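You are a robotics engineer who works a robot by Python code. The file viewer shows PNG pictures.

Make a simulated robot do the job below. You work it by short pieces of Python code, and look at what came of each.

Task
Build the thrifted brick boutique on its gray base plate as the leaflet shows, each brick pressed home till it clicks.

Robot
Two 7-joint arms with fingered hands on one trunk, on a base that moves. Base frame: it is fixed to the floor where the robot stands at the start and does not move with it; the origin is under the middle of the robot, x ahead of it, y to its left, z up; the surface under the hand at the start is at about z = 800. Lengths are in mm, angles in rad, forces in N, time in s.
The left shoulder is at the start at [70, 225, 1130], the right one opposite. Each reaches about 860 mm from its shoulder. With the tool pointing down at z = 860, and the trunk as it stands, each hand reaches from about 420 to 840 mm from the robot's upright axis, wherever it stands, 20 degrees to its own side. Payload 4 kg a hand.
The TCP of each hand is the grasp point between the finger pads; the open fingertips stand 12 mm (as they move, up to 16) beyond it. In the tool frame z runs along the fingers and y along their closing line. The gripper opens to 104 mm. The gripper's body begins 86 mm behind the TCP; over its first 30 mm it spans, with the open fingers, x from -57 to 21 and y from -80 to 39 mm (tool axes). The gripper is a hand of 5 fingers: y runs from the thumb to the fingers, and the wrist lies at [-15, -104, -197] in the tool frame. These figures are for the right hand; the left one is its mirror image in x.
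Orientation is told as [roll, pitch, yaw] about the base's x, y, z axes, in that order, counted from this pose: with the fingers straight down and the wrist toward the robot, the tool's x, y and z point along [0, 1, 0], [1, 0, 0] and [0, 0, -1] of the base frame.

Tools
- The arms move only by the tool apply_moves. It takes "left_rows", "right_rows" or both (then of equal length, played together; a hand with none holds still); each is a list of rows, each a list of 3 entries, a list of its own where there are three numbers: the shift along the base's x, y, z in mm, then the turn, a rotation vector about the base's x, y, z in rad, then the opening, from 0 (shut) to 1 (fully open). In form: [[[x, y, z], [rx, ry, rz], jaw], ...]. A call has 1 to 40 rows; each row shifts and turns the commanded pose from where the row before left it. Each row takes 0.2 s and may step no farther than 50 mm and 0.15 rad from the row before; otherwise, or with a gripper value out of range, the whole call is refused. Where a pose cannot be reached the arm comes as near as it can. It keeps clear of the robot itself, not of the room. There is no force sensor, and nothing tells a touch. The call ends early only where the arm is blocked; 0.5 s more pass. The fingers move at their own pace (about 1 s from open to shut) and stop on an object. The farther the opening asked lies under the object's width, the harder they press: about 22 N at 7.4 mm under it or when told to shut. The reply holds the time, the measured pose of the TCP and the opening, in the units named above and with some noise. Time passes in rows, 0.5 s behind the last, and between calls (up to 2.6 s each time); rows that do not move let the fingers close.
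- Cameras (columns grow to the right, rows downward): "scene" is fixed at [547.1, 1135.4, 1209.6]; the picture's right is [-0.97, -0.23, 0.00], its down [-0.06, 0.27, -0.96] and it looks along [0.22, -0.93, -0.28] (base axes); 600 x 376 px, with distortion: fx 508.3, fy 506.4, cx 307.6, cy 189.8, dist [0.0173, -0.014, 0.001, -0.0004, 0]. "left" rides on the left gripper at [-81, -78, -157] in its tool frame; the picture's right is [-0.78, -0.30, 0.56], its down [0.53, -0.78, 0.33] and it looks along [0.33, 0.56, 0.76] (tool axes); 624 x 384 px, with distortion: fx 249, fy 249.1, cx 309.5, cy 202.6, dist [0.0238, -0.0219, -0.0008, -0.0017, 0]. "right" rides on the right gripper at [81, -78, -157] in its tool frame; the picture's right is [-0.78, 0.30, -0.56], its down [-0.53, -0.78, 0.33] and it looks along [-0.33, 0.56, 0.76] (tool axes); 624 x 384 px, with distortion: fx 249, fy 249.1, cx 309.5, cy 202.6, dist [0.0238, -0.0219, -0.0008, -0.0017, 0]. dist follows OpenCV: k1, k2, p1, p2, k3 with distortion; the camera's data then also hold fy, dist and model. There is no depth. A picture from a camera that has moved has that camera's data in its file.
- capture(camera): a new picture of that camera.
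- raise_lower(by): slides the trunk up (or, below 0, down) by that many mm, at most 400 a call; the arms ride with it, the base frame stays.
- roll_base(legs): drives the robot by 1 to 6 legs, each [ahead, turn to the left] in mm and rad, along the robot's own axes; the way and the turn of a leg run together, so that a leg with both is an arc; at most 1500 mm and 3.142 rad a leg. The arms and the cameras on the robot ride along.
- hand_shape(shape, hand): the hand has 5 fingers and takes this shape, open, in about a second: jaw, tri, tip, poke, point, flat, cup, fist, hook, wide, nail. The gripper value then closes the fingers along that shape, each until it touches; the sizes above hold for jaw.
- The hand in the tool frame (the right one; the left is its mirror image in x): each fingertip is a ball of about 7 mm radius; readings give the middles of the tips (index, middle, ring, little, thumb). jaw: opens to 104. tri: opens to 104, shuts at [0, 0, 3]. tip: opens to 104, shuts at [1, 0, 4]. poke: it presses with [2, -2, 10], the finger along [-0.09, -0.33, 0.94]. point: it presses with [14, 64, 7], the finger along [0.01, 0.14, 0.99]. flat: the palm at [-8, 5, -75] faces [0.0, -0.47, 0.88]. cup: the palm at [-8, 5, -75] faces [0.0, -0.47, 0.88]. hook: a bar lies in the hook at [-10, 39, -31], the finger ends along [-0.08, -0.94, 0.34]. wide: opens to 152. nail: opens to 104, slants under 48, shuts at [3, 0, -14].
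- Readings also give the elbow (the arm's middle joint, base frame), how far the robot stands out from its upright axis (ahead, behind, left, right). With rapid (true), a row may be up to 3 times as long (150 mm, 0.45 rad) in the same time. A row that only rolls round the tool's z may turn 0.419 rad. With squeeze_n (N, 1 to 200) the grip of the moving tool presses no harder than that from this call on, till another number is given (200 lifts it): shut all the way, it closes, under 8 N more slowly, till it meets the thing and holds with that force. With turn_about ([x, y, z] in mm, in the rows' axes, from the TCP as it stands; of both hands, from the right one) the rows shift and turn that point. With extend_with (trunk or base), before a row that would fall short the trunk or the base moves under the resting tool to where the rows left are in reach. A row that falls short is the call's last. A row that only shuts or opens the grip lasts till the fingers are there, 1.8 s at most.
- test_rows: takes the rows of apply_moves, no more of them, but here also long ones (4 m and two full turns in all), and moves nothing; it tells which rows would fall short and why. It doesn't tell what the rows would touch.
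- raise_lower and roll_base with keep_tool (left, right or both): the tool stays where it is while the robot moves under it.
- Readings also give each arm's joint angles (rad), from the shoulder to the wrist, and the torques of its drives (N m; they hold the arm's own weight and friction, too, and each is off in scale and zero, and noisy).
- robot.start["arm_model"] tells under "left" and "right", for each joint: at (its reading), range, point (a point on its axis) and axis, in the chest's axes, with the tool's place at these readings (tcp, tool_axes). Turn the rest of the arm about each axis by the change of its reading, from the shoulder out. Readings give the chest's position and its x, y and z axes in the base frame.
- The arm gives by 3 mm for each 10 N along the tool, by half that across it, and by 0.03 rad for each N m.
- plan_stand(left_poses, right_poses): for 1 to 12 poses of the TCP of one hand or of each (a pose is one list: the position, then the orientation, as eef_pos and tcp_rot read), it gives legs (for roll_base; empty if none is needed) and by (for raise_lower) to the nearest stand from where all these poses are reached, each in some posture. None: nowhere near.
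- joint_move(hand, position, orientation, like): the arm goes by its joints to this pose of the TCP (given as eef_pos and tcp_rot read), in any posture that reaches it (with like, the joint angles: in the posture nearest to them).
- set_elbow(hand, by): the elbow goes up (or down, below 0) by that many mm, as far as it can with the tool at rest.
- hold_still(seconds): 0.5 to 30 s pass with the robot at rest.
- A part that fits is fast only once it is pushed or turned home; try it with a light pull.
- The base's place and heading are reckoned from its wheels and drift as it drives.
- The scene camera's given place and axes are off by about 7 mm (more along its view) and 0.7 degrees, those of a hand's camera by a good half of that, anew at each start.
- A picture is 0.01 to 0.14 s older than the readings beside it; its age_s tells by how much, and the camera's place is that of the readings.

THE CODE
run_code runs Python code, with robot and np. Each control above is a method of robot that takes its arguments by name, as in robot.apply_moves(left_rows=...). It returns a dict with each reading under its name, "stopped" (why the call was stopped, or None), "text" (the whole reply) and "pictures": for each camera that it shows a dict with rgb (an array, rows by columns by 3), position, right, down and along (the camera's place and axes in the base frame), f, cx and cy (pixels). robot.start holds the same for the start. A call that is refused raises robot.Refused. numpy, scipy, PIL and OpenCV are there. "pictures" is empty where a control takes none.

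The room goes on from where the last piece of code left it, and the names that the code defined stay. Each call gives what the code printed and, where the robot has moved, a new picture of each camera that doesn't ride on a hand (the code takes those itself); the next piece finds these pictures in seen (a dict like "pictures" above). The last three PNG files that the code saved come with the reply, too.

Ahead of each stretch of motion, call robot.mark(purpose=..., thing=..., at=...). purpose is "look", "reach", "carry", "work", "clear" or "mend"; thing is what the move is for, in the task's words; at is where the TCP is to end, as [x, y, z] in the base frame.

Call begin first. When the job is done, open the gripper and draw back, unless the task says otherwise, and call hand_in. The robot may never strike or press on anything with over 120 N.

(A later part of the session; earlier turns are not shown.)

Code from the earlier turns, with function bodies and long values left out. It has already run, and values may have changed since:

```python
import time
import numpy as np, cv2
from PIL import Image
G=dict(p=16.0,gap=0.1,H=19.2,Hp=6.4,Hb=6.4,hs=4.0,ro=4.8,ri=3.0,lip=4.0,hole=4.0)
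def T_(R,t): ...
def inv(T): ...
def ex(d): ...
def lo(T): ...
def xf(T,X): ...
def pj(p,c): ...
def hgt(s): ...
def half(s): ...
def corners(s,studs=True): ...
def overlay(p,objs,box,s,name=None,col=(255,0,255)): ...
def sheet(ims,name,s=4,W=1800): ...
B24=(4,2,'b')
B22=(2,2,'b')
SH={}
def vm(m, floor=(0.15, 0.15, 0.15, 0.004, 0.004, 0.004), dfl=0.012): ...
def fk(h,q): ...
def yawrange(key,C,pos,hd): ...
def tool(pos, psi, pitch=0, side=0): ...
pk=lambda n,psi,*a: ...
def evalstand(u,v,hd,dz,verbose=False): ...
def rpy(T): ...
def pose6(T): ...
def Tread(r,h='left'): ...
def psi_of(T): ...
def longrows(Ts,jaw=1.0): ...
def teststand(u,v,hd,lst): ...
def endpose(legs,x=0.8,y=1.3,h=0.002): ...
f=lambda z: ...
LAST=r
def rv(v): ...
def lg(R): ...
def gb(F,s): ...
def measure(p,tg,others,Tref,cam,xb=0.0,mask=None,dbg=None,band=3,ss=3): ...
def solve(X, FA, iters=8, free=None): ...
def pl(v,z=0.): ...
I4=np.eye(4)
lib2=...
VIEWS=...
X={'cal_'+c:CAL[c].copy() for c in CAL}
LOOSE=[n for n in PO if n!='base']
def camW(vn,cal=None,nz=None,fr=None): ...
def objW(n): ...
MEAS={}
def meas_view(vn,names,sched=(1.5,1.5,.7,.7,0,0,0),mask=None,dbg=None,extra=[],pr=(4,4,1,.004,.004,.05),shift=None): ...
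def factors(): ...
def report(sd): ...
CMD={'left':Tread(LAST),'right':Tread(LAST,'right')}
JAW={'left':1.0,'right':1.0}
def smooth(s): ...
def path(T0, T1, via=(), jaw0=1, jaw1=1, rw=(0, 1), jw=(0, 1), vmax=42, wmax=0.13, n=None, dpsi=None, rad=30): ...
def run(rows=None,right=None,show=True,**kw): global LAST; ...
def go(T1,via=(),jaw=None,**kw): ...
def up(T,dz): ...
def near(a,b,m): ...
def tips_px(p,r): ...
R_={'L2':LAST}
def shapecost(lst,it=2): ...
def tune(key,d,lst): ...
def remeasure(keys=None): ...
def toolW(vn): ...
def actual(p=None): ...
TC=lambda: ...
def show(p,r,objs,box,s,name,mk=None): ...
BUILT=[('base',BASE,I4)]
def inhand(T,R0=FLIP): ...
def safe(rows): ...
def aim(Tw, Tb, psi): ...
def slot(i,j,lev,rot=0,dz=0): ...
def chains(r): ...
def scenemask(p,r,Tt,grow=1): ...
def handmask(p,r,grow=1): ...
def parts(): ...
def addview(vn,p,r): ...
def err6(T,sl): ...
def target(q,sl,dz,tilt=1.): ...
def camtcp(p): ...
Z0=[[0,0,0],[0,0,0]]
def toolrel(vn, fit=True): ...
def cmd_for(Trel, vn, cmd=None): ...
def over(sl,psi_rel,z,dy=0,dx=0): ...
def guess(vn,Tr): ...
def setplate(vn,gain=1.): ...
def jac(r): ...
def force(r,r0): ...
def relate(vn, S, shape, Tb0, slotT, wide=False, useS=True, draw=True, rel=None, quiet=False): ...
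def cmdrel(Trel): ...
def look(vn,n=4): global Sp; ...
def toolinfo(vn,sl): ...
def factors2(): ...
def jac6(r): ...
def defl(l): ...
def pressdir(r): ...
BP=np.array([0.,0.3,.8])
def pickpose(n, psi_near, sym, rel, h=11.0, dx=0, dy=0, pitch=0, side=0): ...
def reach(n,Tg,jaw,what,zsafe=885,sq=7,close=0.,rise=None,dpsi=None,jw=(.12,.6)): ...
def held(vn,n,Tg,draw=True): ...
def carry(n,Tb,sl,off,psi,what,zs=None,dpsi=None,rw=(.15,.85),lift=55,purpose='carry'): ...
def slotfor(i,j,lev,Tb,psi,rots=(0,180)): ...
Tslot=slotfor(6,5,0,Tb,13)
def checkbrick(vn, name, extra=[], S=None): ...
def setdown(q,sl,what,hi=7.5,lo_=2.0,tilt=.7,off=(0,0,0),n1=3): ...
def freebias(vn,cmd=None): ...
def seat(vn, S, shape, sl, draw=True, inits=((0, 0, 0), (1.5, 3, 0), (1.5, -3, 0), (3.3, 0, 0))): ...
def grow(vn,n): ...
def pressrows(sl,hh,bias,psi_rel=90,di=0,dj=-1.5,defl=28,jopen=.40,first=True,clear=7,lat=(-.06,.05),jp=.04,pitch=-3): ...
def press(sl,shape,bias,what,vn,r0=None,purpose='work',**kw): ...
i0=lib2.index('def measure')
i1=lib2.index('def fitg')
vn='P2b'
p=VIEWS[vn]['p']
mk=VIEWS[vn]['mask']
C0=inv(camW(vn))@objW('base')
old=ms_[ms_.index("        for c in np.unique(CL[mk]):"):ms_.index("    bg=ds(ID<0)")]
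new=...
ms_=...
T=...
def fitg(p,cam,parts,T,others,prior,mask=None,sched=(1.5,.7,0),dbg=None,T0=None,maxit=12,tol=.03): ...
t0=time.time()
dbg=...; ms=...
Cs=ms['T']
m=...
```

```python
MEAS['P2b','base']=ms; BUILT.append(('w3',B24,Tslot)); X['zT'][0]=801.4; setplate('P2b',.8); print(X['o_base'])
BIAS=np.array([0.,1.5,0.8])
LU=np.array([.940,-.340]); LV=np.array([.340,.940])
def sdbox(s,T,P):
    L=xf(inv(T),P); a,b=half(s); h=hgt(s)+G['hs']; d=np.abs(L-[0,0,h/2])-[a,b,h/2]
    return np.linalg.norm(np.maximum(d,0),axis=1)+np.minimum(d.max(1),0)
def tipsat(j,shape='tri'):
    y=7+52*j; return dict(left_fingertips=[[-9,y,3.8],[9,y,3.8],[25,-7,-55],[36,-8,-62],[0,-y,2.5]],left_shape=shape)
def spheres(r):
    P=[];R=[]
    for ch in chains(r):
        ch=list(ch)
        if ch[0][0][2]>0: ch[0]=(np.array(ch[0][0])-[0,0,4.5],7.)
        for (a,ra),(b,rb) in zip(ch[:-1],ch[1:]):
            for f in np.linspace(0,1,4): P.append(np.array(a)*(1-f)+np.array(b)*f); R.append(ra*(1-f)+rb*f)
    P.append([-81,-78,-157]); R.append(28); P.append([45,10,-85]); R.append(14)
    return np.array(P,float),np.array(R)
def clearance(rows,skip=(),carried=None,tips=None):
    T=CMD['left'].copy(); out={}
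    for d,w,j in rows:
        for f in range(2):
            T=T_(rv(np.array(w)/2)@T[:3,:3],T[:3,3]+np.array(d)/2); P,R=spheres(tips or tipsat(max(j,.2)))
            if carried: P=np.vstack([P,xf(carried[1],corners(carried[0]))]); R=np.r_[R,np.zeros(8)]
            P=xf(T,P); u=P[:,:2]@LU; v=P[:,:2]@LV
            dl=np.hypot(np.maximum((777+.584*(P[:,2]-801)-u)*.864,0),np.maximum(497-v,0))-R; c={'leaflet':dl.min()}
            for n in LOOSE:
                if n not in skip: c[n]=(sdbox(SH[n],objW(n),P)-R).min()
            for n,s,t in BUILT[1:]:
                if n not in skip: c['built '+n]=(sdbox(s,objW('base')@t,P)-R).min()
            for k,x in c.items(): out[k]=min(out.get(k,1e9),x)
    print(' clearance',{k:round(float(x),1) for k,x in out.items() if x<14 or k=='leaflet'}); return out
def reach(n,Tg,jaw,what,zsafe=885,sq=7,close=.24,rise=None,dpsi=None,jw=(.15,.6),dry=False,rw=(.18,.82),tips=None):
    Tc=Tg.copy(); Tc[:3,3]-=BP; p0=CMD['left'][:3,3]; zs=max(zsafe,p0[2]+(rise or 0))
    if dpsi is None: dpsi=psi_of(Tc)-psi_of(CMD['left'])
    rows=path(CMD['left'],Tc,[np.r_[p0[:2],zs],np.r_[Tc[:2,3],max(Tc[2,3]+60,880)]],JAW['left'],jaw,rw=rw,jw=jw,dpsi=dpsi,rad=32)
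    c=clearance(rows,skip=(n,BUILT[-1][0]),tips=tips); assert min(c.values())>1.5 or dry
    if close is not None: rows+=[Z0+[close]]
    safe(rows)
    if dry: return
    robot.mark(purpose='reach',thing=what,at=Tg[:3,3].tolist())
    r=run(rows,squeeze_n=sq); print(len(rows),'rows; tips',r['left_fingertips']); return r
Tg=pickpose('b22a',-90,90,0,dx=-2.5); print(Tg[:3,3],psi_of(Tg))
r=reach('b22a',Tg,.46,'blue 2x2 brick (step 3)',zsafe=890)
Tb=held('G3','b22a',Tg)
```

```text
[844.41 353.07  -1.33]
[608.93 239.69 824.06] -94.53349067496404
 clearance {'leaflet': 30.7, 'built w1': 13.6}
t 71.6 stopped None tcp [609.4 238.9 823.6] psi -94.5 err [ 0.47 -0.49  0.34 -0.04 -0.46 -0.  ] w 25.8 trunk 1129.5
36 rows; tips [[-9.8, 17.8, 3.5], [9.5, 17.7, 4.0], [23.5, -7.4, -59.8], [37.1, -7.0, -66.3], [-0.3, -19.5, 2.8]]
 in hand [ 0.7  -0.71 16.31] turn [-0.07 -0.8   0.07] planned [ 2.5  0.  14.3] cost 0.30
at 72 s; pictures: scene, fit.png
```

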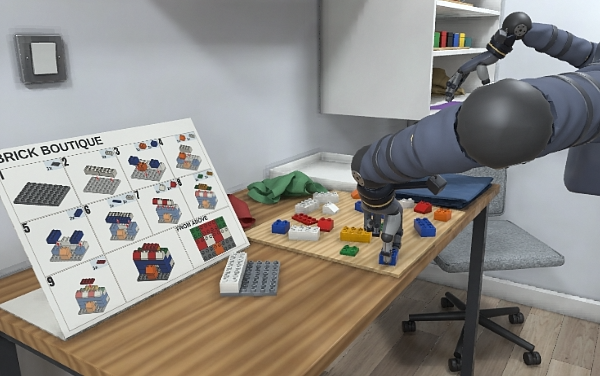

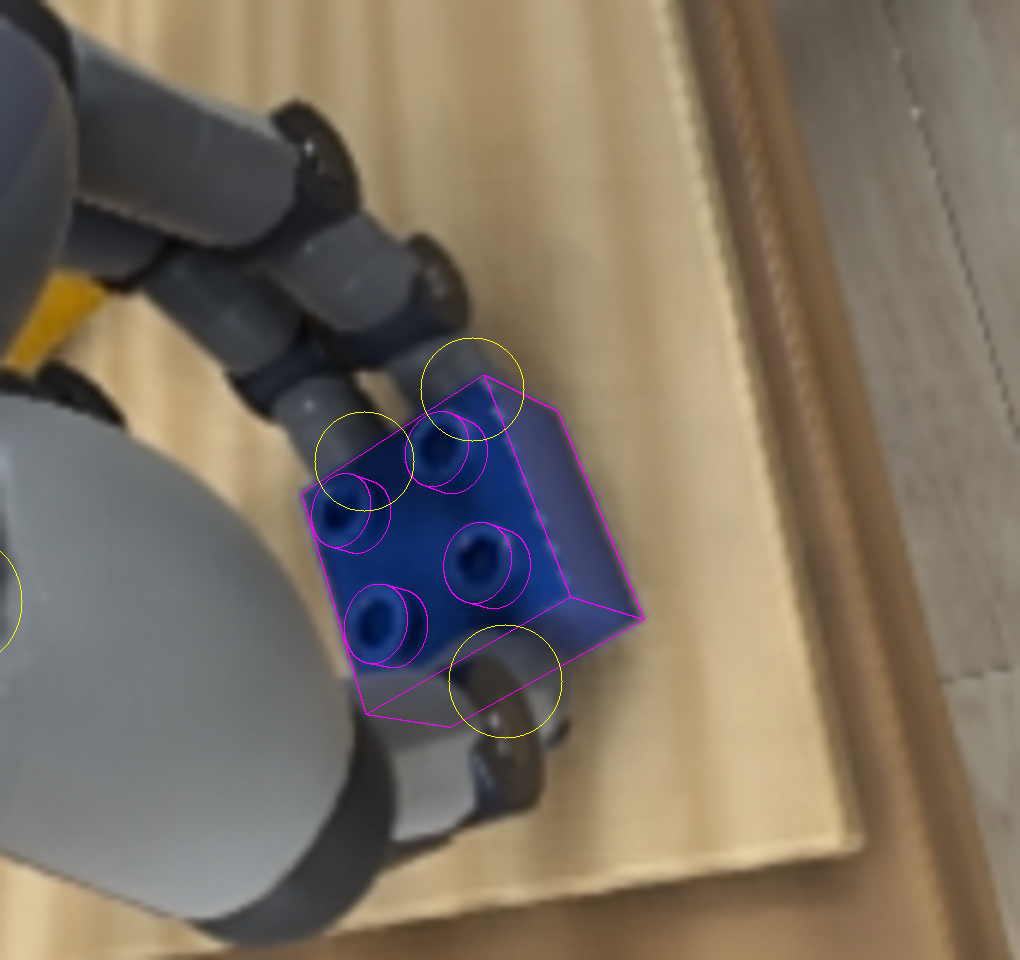

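```python
T1=up(CMD['left'],45); robot.mark(purpose='carry',thing='blue 2x2 brick (step 3)',at=T1[:3,3].tolist())
r=go(T1,n=3); print(r['left_fingertips'])
def inhandfit(vn,shape,Tb0,dzs=(0,3,6),draw=True):
    p=look(vn); mk=VIEWS[vn]['mask']
    m=min([fitg(p,'left',[(shape,I4)],inv(TC())@up(Tb0,dz),[],[3,3,3,.06,.06,.05],mk,(1.5,.7,0)) for dz in dzs],key=lambda m:m['cost'])
    Tb=TC()@m['T']; print(' in hand',Tb[:3,3],'turn',np.degrees(lg(Tb[:3,:3]@Tb0[:3,:3].T)),'cost %.2f'%m['cost'])
    if draw: show(p,LAST,[(shape,m['T'])],(240,160,410,320),6,'fit.png')
    return Tb
Tb=inhandfit('G3b',B22,Tb)
```

```text
t 72.7 stopped None tcp [607.9 238.4 869.1] psi -94.5 err [-1.03 -0.99  0.84  0.08 -0.47 -0.01] w 21.7 trunk 1129.8
[[-8.9, 17.2, 4.3], [8.8, 17.2, 3.2], [24.6, -7.0, -58.4], [35.4, -8.7, -63.2], [0.2, -20.9, 3.4]]
 in hand [ 1.73 -2.28 20.13] turn [ 4.15  0.58 -0.12] cost 0.32
at 73 s; pictures: scene, fit.png
```

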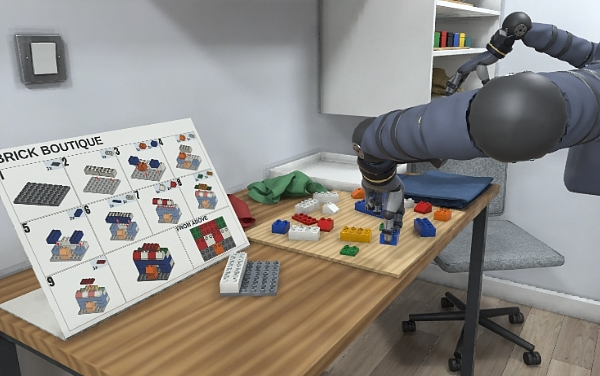

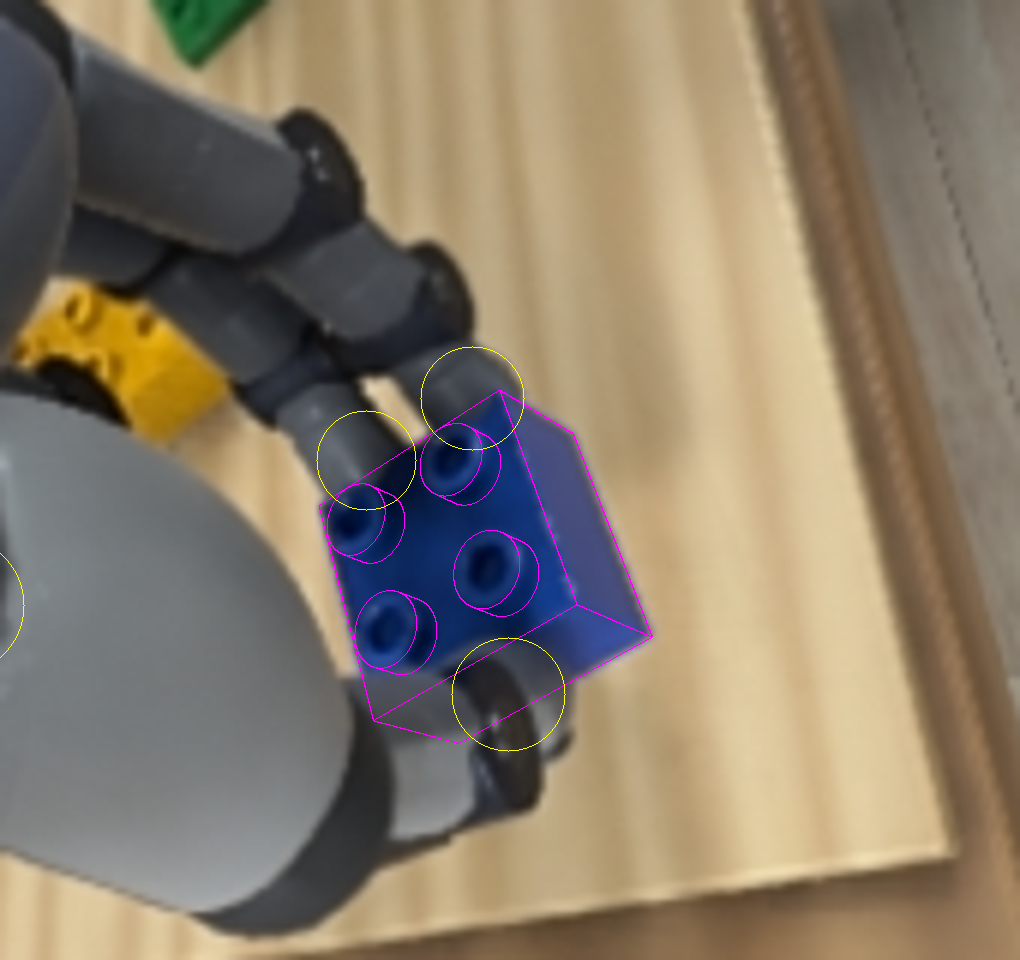

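```python
def carry(n,Tb,sl,off,psi,what,zs=None,dpsi=None,rw=(.15,.85),lift=55,purpose='carry',level=True,tips=None,dry=False):
    Tw=objW('base')@T_(I4[:3,:3],off)@sl@inv(Tb); print(' hover psi %.1f'%psi_of(Tw)); assert abs((psi_of(Tw)-psi+180)%360-180)<20
    Tc=Tw.copy(); Tc[:3,3]-=BIAS; p0=CMD['left'][:3,3]
    z1=p0[2]+lift; z2=Tc[2,3]+35 if zs is None else zs
    if dpsi is None: dpsi=psi_of(Tc)-psi_of(CMD['left'])
    via=([np.r_[p0[:2],max(z1,z2-15)]] if lift else [])+[np.r_[Tc[:2,3],z2]]
    rows=path(CMD['left'],Tc,via,JAW['left'],JAW['left'],rw=rw,dpsi=dpsi,rad=28,wmax=.14)
    c=clearance([[a,b,.25] for a,b,_ in rows],skip=(n,),carried=(SH[n],Tb),tips=tips or LAST); safe(rows)
    if dry: return
    assert min(c.values())>0
    robot.mark(purpose=purpose,thing=what,at=Tw[:3,3].tolist()); r=run(rows); print(len(rows),'rows; tips',r['left_fingertips'])
    if n in LOOSE: LOOSE.remove(n)
    return r
def relate(vn,S,shape,Tb0,slotT,wide=False,useS=True,draw=True,rel=None):
    v=VIEWS[vn]; p=v['p']; mk=v['mask']; r=R_[vn]; C0=inv(camW(vn))@objW('base'); prs=[3,3,2.5,.003,.003,.02]
    Tc0=inv(TC())@Tb0 if rel is None else C0@rel[0]
    ms=fitg(p,'left',parts(),C0,[(shape,Tc0)],prs,mk,(1.5,.6),maxit=6,tol=.08); Cs=ms['T']; st=[(s,Cs@t) for s,t in parts()]
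    if rel is None: ini=[inv(TC())@up(Tb0,dz) for dz in((0,3.5,-3) if wide else (0,))]
    else: ini=[Cs@t for t in rel]
    cand=[fitg(p,'left',[(shape,I4)],t,st,[3,3,3,.06,.06,.05],mk,(1.2,.6,0) if rel is None else (.6,0)) for t in ini]
    mb=min([c for c in cand if c],key=lambda m:m['cost'])
    ms=fitg(p,'left',parts(),Cs,[(shape,mb['T'])],prs,mk,(0,),T0=C0); Cs=ms['T']
    MEAS[vn,'base']=ms; T1=inv(Cs)@mb['T']; vs=[(Cs,vm(mb,floor=(.1,.1,.1,.006,.006,.003),dfl=.005))]; ims=[]
    e=lambda T:err6(T,slotT)
    print(' hand cam:',e(T1),'cost %.2f'%mb['cost'],'structure cost %.2f it %d'%(ms['cost'],ms['it']))
    if useS:
        Tt=objW('base')@inv(Cs)@inv(TC()); sm=scenemask(S,r,Tt); C2=inv(camW('S0'))@objW('base')
        m2=fitg(S,'scene',parts(),C2,[(shape,C2@T1)],[1.5,3.,1.5,.001,.001,.02],sm,(.7,0)); C2=m2['T'] if m2 else C2
        m3=fitg(S,'scene',[(shape,I4)],C2@T1,[(s,C2@t) for s,t in parts()],[1,2,2,.03,.03,.02],sm,(.5,0)) if m2 else None
        if m3 and m3['n']>120: vs.append((C2,vm(m3,floor=(.3,.3,.3,.01,.01,.01),dfl=.01))); print(' scene   :',e(inv(C2)@m3['T']),'cost %.2f n %d'%(m3['cost'],m3['n']))
    Z={'d':np.zeros(6)}; FA=[(lambda d,C=C,v=v:v['L']@(lo(v['Ti']@C@T1@ex(d))-v['d']),['d'],False) for C,v in vs]+[(lambda d:d/[5,5,5,.05,.05,.05],['d'],False)]
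    sd,_=solve(Z,FA,4); T1=T1@ex(Z['d']); Tb=TC()@Cs@T1
    print(' fused   :',e(T1),'sd',sd['d'][:3],'| in hand',Tb[:3,3],'| plate',(lo(inv(objW('base'))@camW(vn)@Cs)*[1,1,1,57,57,57])[[0,1,2,5]])
    if draw:
        ob=[(s,Cs@t) for s,t in parts()]+[(shape,Cs@T1)]; c=pj(p,(Cs@T1)[:3,3])[0].astype(int); x0=int(np.clip(c[0]-85,0,624-170)); y0=int(np.clip(c[1]-80,0,384-150))
        ims.append(show(p,r,ob,(x0,y0,x0+170,y0+150),6,None))
        if useS: ims.append(overlay(S,[(s,C2@t) for s,t in parts()]+[(shape,C2@T1)],(208,205,293,305),9))
        sheet(ims,'fit.png',1)
    return dict(T=T1,Tb=Tb,Cs=Cs,e=e(T1))
R4=(0,90,180,270)
Tslot=slotfor(1,3,0,Tb,-77,R4)
r=carry('b22a',Tb,Tslot,[0,-7,15],-77,'blue 2x2 brick (step 3)',lift=0,zs=880,rw=(0,.8))
look('H3'); t0=time.time(); q=relate('H3',Sp,B22,Tb,Tslot,wide=True); toolinfo('H3',Tslot); print(time.time()-t0)
```

```text
hover psi -76.5
 clearance {'leaflet': 108.3, 'built w1': 7.7}
t 74.9 stopped None tcp [823.5 399.5 841.1] psi -76.7 err [-1.34  4.41 -1.09 -0.25 -0.13 -0.2 ] w 21.4 trunk 1131.7
9 rows; tips [[-8.0, 16.7, 4.1], [7.8, 16.9, 4.5], [24.5, -6.7, -56.2], [35.9, -7.7, -63.5], [0.2, -20.9, 3.4]]
 hand cam: [-7.97  6.12 14.77 -0.44  0.61 -0.48] cost 0.43 structure cost 0.76 it 2
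 scene   : [-9.35  5.44 14.72 -0.26 -0.59 -0.23] cost 0.92 n 309
 fused   : [-8.62  6.72 15.85 -0.39  0.5  -0.39] sd [0.35 0.37 0.62] | in hand [ 0.32 -3.25 18.33] | plate [ 0.46  0.99 -0.76 -0.2 ]
 tool [-4.91 -9.06 34.38] minus cmd [-1.59  7.03 -0.05]
17.883375883102417
at 75 s; pictures: scene, fit.png
```

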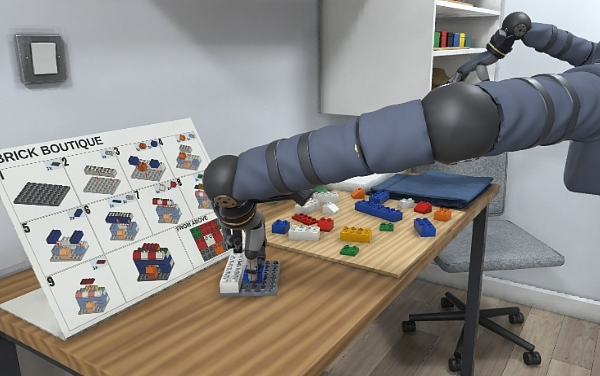

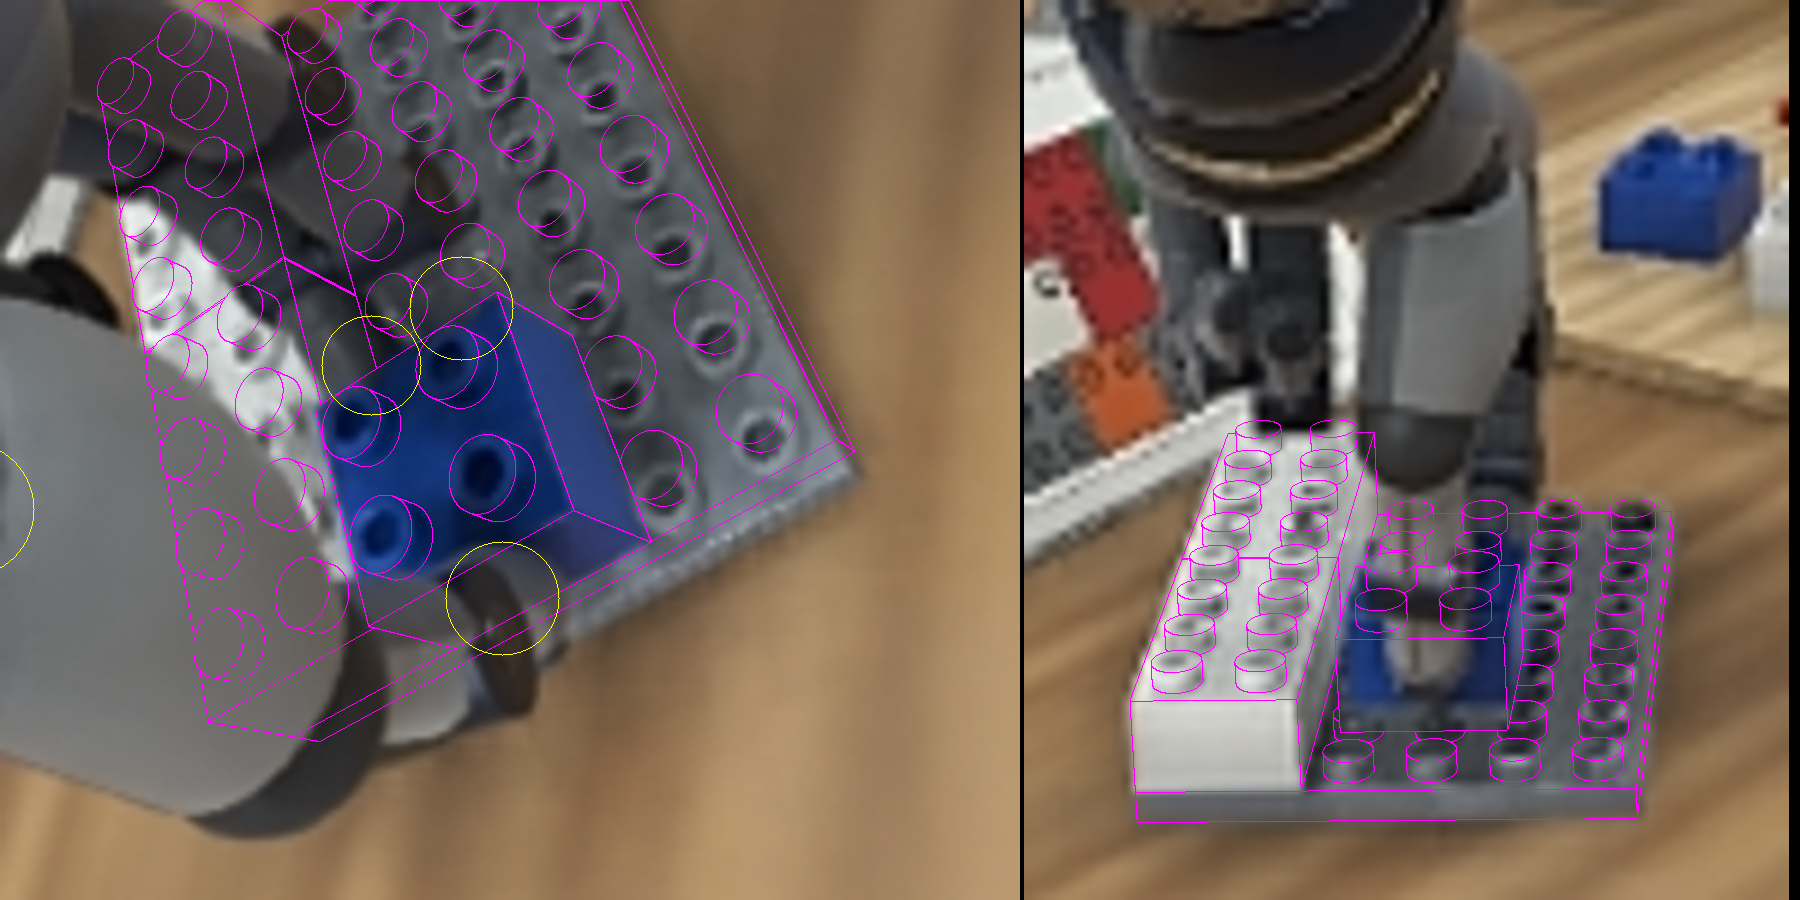

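```python
def wait(s=.5):
    global LAST
    r=robot.hold_still(seconds=s); LAST=r; T=Tread(r); print('t',r['t'],'err',T[:3,3]-CMD['left'][:3,3],'w',r['left_gripper_width'],'tips',r['left_fingertips'][:2],r['left_fingertips'][4]); return r
pp=robot.capture(camera='left')['pictures']['left']; print(pp['position'],VIEWS['H3']['p']['position'],pp['age_s'],np.abs(pp['rgb'].astype(float)-VIEWS['H3']['p']['f32']).mean())
r=wait(); look('H3b'); q=relate('H3b',Sp,B22,Tb,Tslot,wide=True); toolinfo('H3b',Tslot)
```

```text
[724.1 470.1 991.7] [724.1 470.1 991.7] 0.138 4.41979806579416
t 75.4 err [-1.74  4.11 -0.89] w 21.4 tips [[-8.0, 16.7, 4.1], [7.8, 16.9, 4.5]] [0.2, -20.9, 3.4]
 hand cam: [-8.66  1.44 14.88 -1.3   0.23 -1.49] cost 0.38 structure cost 0.47 it 1
 scene   : [-9.6   0.51 15.45 -0.96 -0.32 -1.4 ] cost 0.61 n 289
 fused   : [-9.38  2.15 16.21 -1.23  0.17 -1.45] sd [0.26 0.29 0.47] | in hand [ 0.4  -2.83 18.12] | plate [-3.07  0.69  0.43  0.36]
 tool [-0.72 -9.91 34.49] minus cmd [-1.43  2.75  0.06]
at 75 s; pictures: scene, fit.png
```

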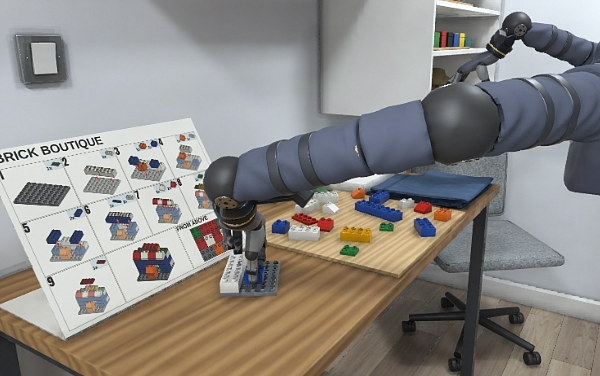

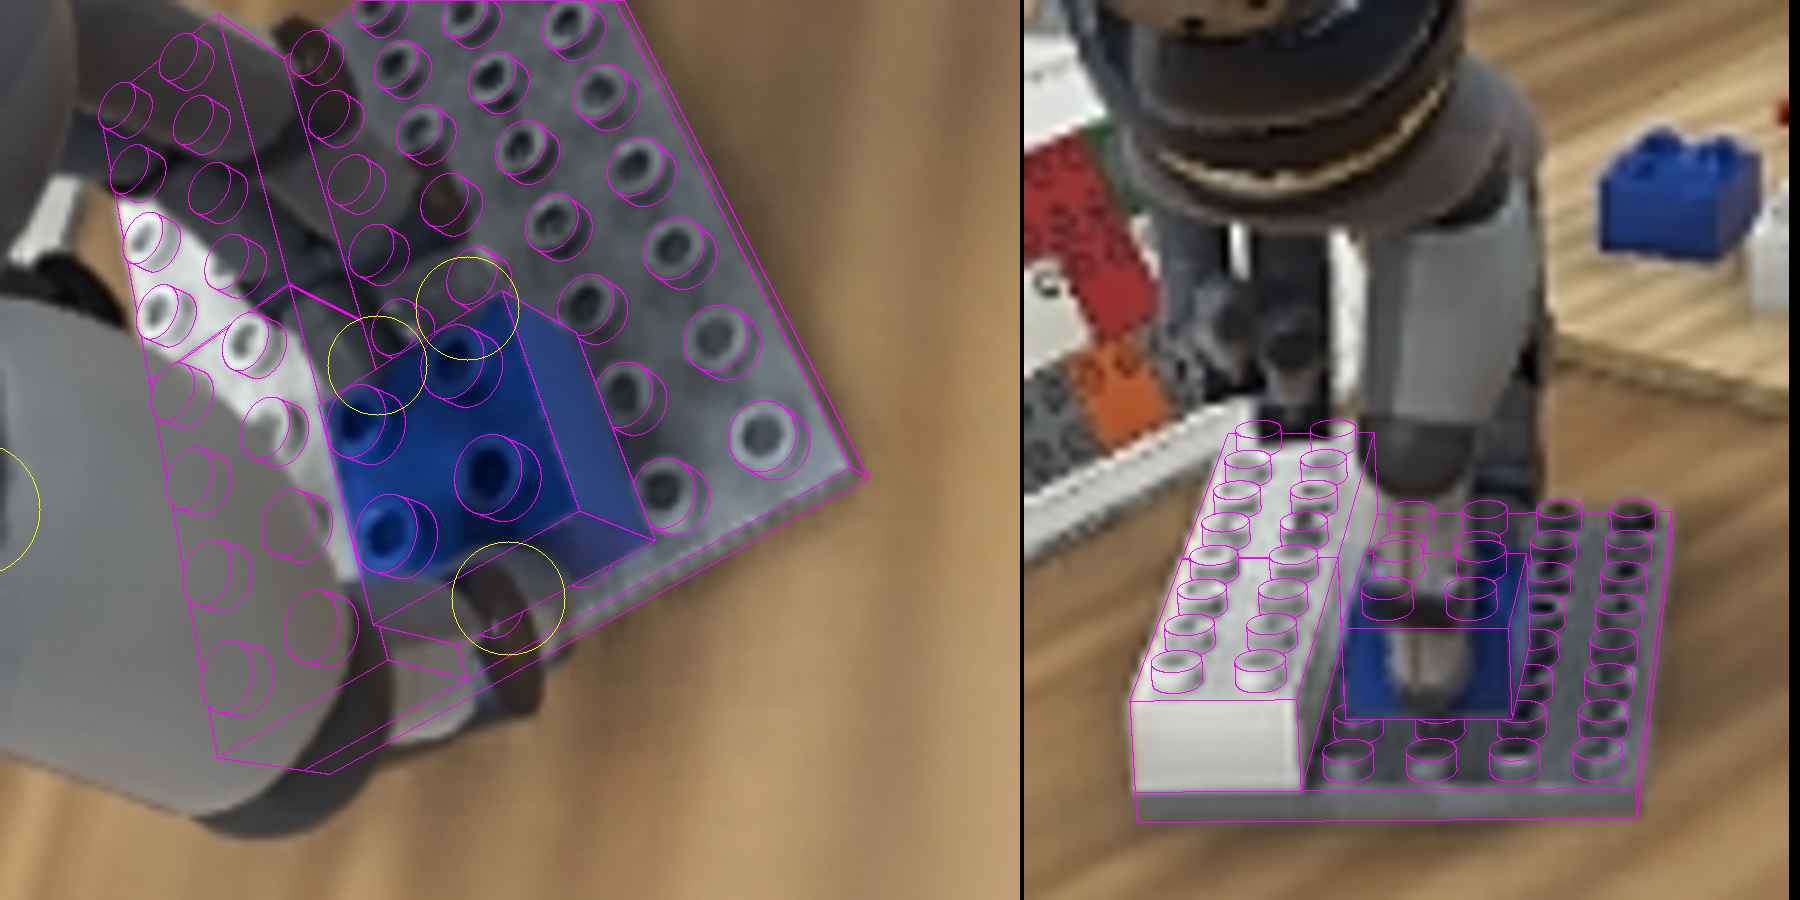

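```python
def approach(q,sl,what,hi=6.5,tilt=1.,off=(0,0,0),n=3):
    j=JAW['left']; T1=target(q,T_(I4[:3,:3],off)@sl,hi,tilt)
    robot.mark(purpose='carry',thing=what,at=T1[:3,3].tolist()); return run(path(CMD['left'],T1,jaw0=j,jaw1=j,n=n))
setplate('H3b',.5)
r=approach(q,Tslot,'blue 2x2 brick (step 3)',off=(0,-.5,0))
look('A3'); q=relate('A3',Sp,B22,q['Tb'],Tslot); toolinfo('A3',Tslot)
```

```text
t 76.3 stopped None tcp [833.  395.9 832.2] psi -75.0 err [-1.05  1.18 -0.25 -0.26  0.05  0.06] w 21.4 trunk 1131.7
 hand cam: [-0.82 -2.39  5.78  0.5  -0.13  0.07] cost 0.38 structure cost 0.48 it 1
 scene   : [-1.95 -2.52  4.7   0.69 -0.36  0.19] cost 0.81 n 285
 fused   : [-1.1  -2.2   6.07  0.5  -0.23  0.13] sd [0.33 0.37 0.6 ] | in hand [ 0.65 -2.91 18.67] | plate [-0.49 -0.13  0.18  0.38]
 tool [ 4.1  -1.84 24.87] minus cmd [-1.83  1.87  0.18]
at 76 s; pictures: scene, fit.png
```

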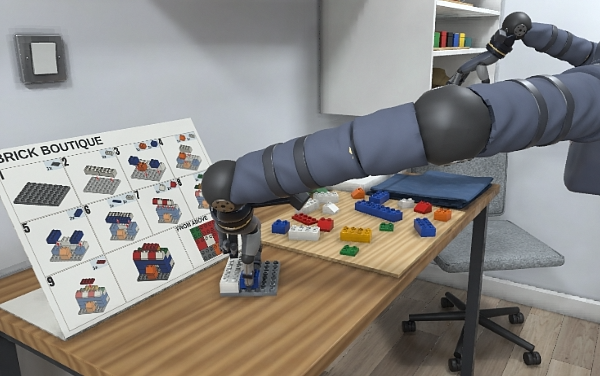

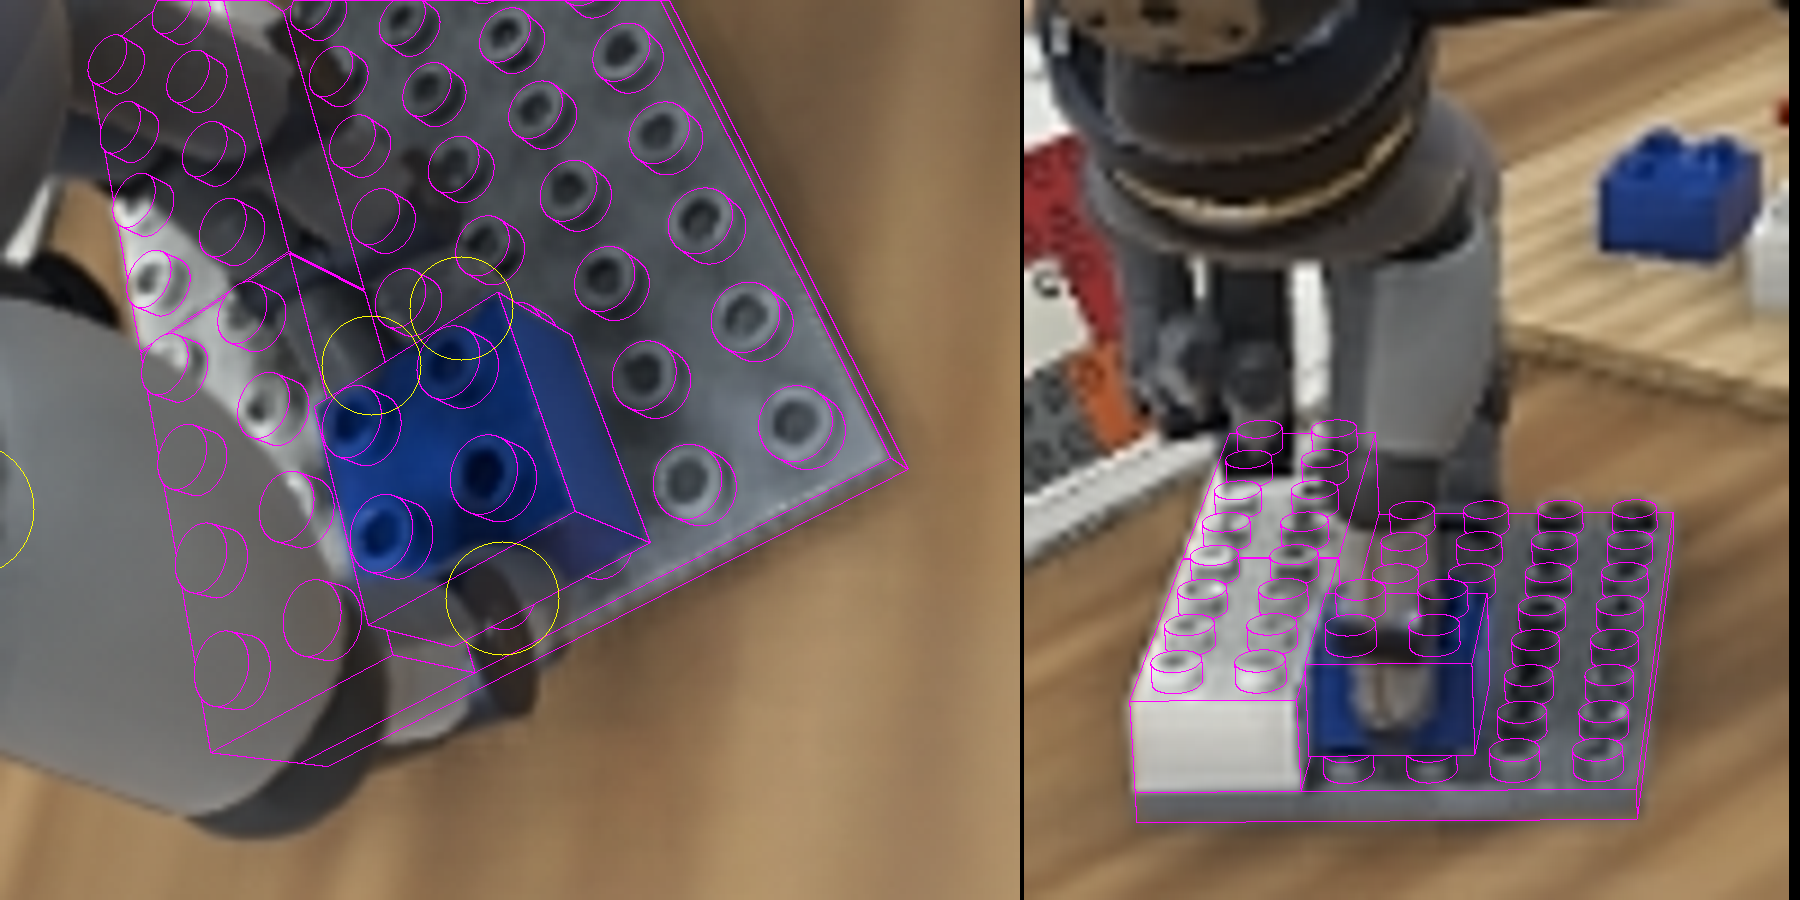

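```python
r=setdown(q,Tslot,'blue 2x2 brick (step 3)',hi=5.8,lo_=2.2,n1=2)
look('D3'); q2=relate('D3',Sp,B22,None,Tslot,rel=[up(Tslot,3.3)]); toolinfo('D3',Tslot)
```

```text
t 77.4 stopped None tcp [835.5 396.6 828. ] psi -75.0 err [ 0.89 -0.63 -0.59  0.12 -0.02  0.2 ] w 21.4 trunk 1131.7
 tips [[-8.0, 16.7, 4.1], [7.8, 16.9, 4.5], [24.5, -6.7, -56.2], [35.9, -7.7, -63.5], [0.2, -20.9, 3.4]]
 hand cam: [ 1.47 -2.83  1.96 -0.39 -0.37 -0.19] cost 0.38 structure cost 0.49 it 2
 scene   : [ 0.41 -3.89  2.43  0.03 -0.53  0.12] cost 0.64 n 276
 fused   : [ 0.71 -2.12  3.35 -0.27 -0.34 -0.11] sd [0.3  0.34 0.55] | in hand [ 0.51 -2.82 17.79] | plate [-0.61  0.73 -1.13  0.19]
 tool [ 3.97  0.12 21.26] minus cmd [-0.52 -0.06  0.43]
at 77 s; pictures: scene, fit.png
```

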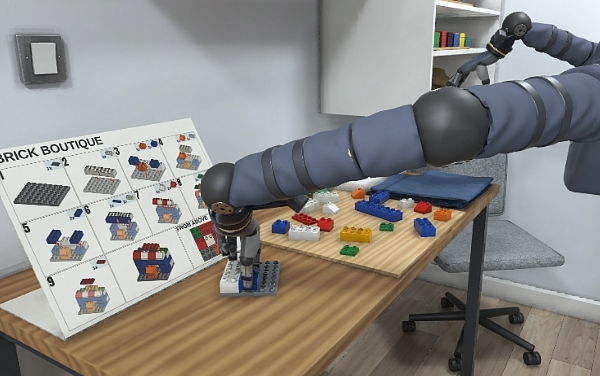

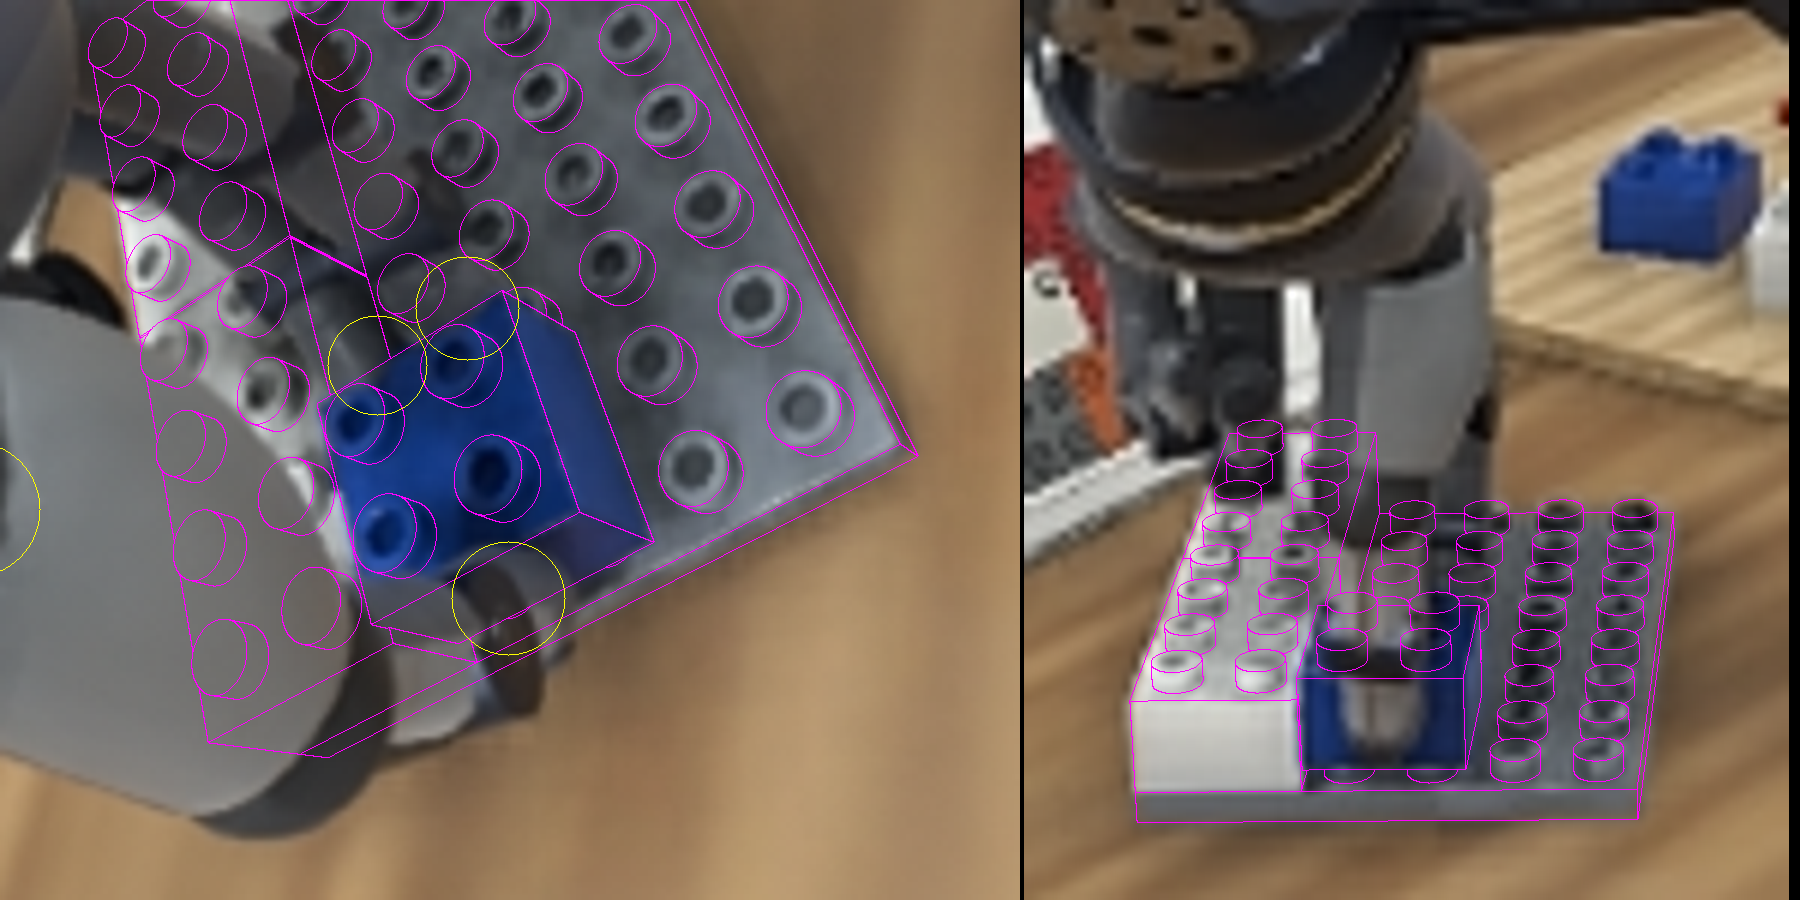

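```python
def nudge(d,sl,what,n=2,purpose='carry'):
    T1=CMD['left'].copy(); T1[:3,3]+=(objW('base')@sl)[:3,:3]@np.array(d,float); j=JAW['left']
    robot.mark(purpose=purpose,thing=what,at=T1[:3,3].tolist()); return run(path(CMD['left'],T1,jaw0=j,jaw1=j,n=n))
r=nudge([-.5,2.3,.3],Tslot,'blue 2x2 brick (step 3)')
look('D3b'); q2=relate('D3b',Sp,B22,None,Tslot,rel=[up(Tslot,3.3),q2['T']]); toolinfo('D3b',Tslot)
```

```text
t 78.1 stopped None tcp [832.6 398.2 828.6] psi -75.0 err [-0.98 -1.15 -0.29  0.15 -0.13  0.2 ] w 21.7 trunk 1131.7
 hand cam: [ 1.09 -1.44  1.5  -0.57  0.19 -0.2 ] cost 0.39 structure cost 0.49 it 2
 scene   : [ 0.26 -2.55  2.96 -0.1   1.06  0.22] cost 0.68 n 271
 fused   : [ 0.08 -0.44  3.43 -0.27  0.41 -0.13] sd [0.29 0.33 0.51] | in hand [ 0.12 -3.05 17.08] | plate [-0.86  0.79 -0.28  0.41]
 tool [ 2.53 -0.15 20.66] minus cmd [-0.09 -0.84 -0.47]
at 78 s; pictures: scene, fit.png
```

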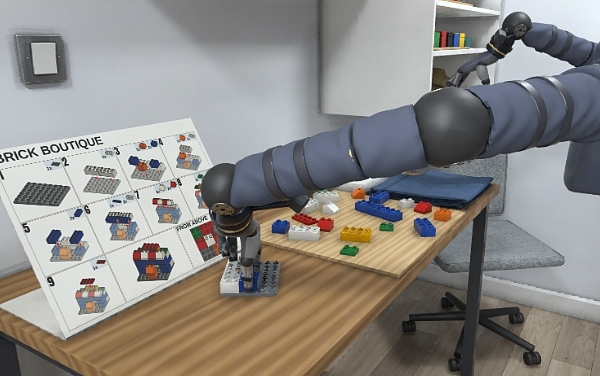

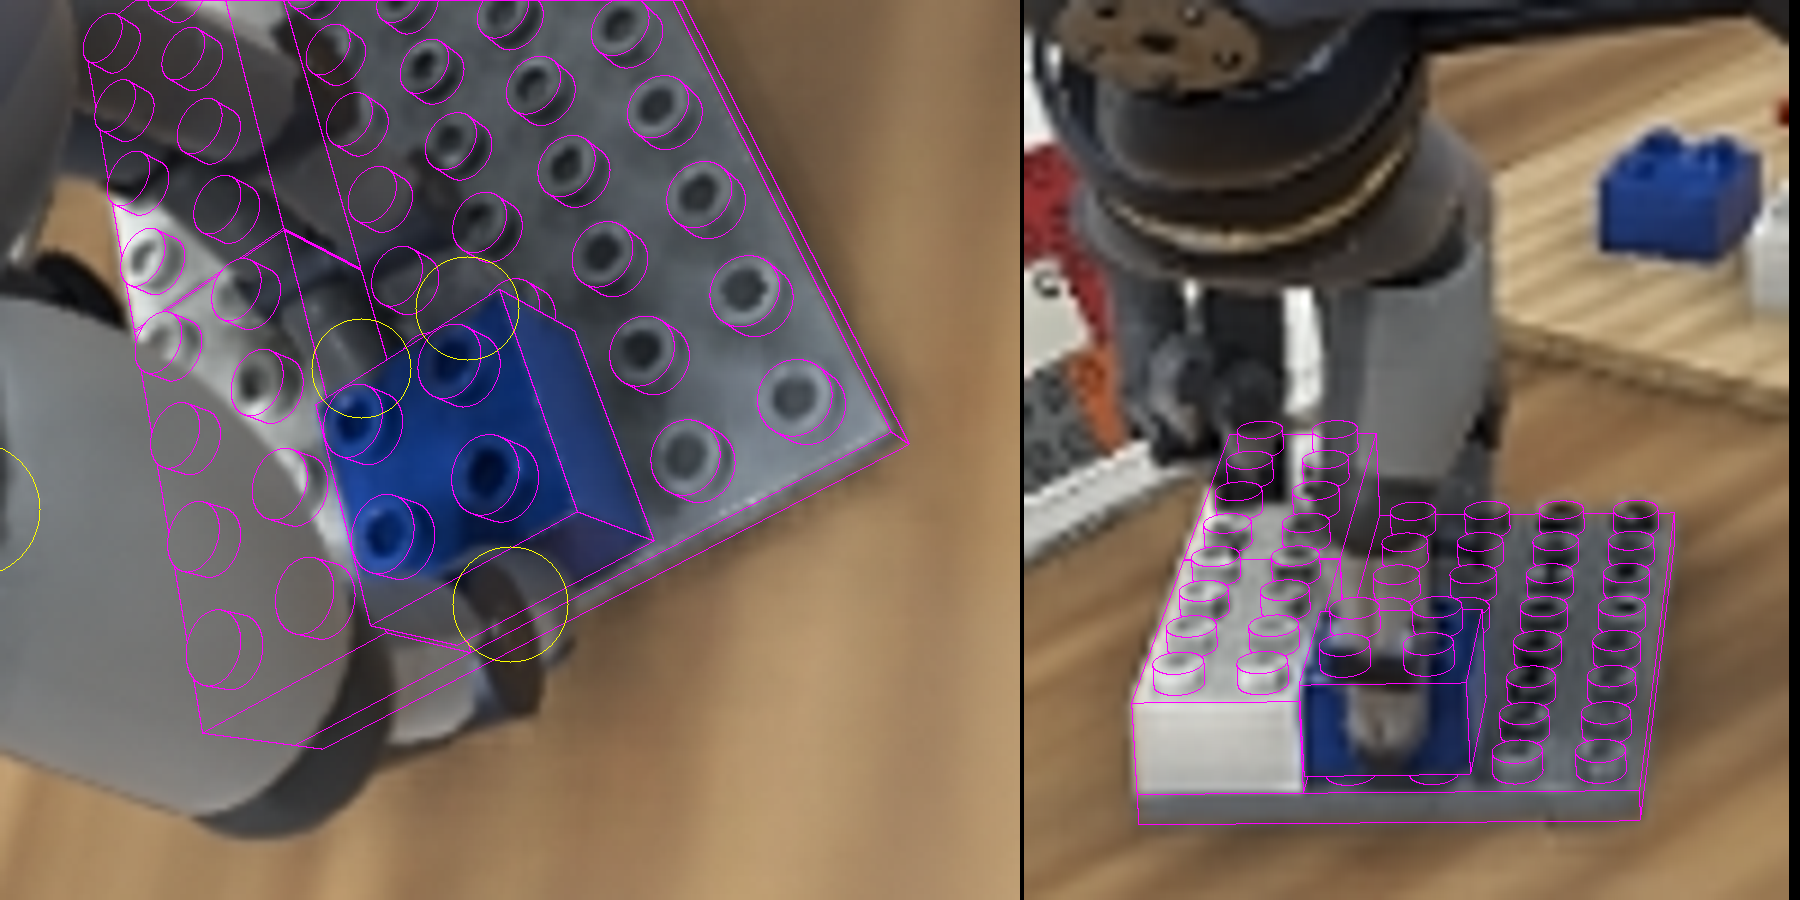

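```python
def seat(vn,S,shape,sl,draw=True,inits=((0,0,0),(2.5,0,0))):
    v=VIEWS[vn]; p=v['p']; mk=v['mask']; r=R_[vn]; C0=inv(camW(vn))@objW('base')
    ms=fitg(p,'left',parts(),C0,[(shape,C0@sl)],[3,3,2.5,.004,.004,.02],mk,(2.2,1.2,.6,0)); Cs=ms['T']; MEAS[vn,'base']=ms; st=[(s,Cs@t) for s,t in parts()]
    c=[fitg(p,'left',[(shape,I4)],Cs@sl@ex(np.array([0,0,z,np.radians(a),np.radians(b),0])),st,[.1,.1,3,.06,.06,.004],mk,(.6,0)) for z,a,b in inits]; c=[k for k in c if k]
    if c:
        m=min(c,key=lambda m:m['cost']); T=inv(Cs)@m['T']; e=err6(T,sl); cz=xf(inv(sl)@T,corners(shape)[::2])[:,2]
        print(' seat (hand cam): z %.2f tilt %.1f %.1f corners'%(e[2],e[3],e[4]),cz,'cost %.2f n %d'%(m['cost'],m['n']),'structure %.2f'%ms['cost'],'plate',(lo(inv(C0)@Cs)*[1,1,1,57,57,57])[[0,1,2,5]])
    else: T=sl; e=None
    C2=inv(camW('S0'))@objW('base'); sm=scenemask(S,r,objW('base')@inv(Cs)@inv(TC()))
    m2=fitg(S,'scene',parts(),C2,[(shape,C2@T)],[1.5,3.,1.5,.001,.001,.02],sm,(.7,0)); C2=m2['T'] if m2 else C2
    m3=fitg(S,'scene',[(shape,I4)],C2@T,[(s,C2@t) for s,t in parts()],[.08,.08,3,.04,.04,.003],sm,(.5,0)) if m2 else None
    if m3: e3=err6(inv(C2)@m3['T'],sl); print(' seat (scene)   : z %.2f tilt %.1f %.1f n %d'%(e3[2],e3[3],e3[4],m3['n']))
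    if draw:
        c=pj(p,(Cs@T)[:3,3])[0].astype(int); x0=int(np.clip(c[0]-80,0,624-150)); y0=int(np.clip(c[1]-70,0,384-130)); bx=(x0,y0,x0+150,y0+130); b2=(208,205,293,305)
        raw=lambda p,b,s:np.array(Image.fromarray(p['rgb'][b[1]:b[3],b[0]:b[2]]).resize(((b[2]-b[0])*s,(b[3]-b[1])*s),Image.BICUBIC))
        sheet([raw(p,bx,4),show(p,r,st+[(shape,Cs@T)],bx,4,None),raw(S,b2,6)],'fit.png',1,W=1730)
    return e
def press(sl,shape,bias,what,vn,r0=None,purpose='work',**kw):
    rows,Tp=pressrows(sl,hgt(shape)+G['hs'],bias,**kw); safe(rows); r0=r0 or LAST
    robot.mark(purpose=purpose,thing=what,at=Tp[:3,3].tolist()); r=run(rows,squeeze_n=200); print(' tips',r['left_fingertips'][:2],r['left_fingertips'][4],'force',force(r,r0)[0])
    look(vn); grow(vn,1); e=seat(vn,Sp,shape,sl); toolinfo(vn,sl); return e
bias=np.array([-.7,.5,0])
e=press(Tslot,B22,bias,'blue 2x2 brick (step 3)','P3',psi_rel=0,di=-1,dj=-.5,defl=22,lat=(0,0))
```

```text
t 82.4 stopped None tcp [833.8 396.1 837. ] psi -76.0 err [ 0.79 -5.26 18.77 -0.8  -1.2   0.33] w 5.4 trunk 1131.3
 tips [[-6.9, 1.6, -0.5], [8.1, 3.9, 1.2]] [1.5, -5.9, 2.8] force [-2.8  -0.46 31.36]
 seat (hand cam): z 0.58 tilt 0.4 0.9 corners [0.71 0.94 0.22 0.44] cost 0.27 n 1522 structure 0.46 plate [-1.4  -0.17 -0.53  0.45]
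 seat (scene)   : z 0.46 tilt 1.7 -0.1 n 494
 tool [ 5.15  0.03 31.15] minus cmd [ 1.28 -5.35 20.68]
at 82 s; pictures: scene, fit.png
```

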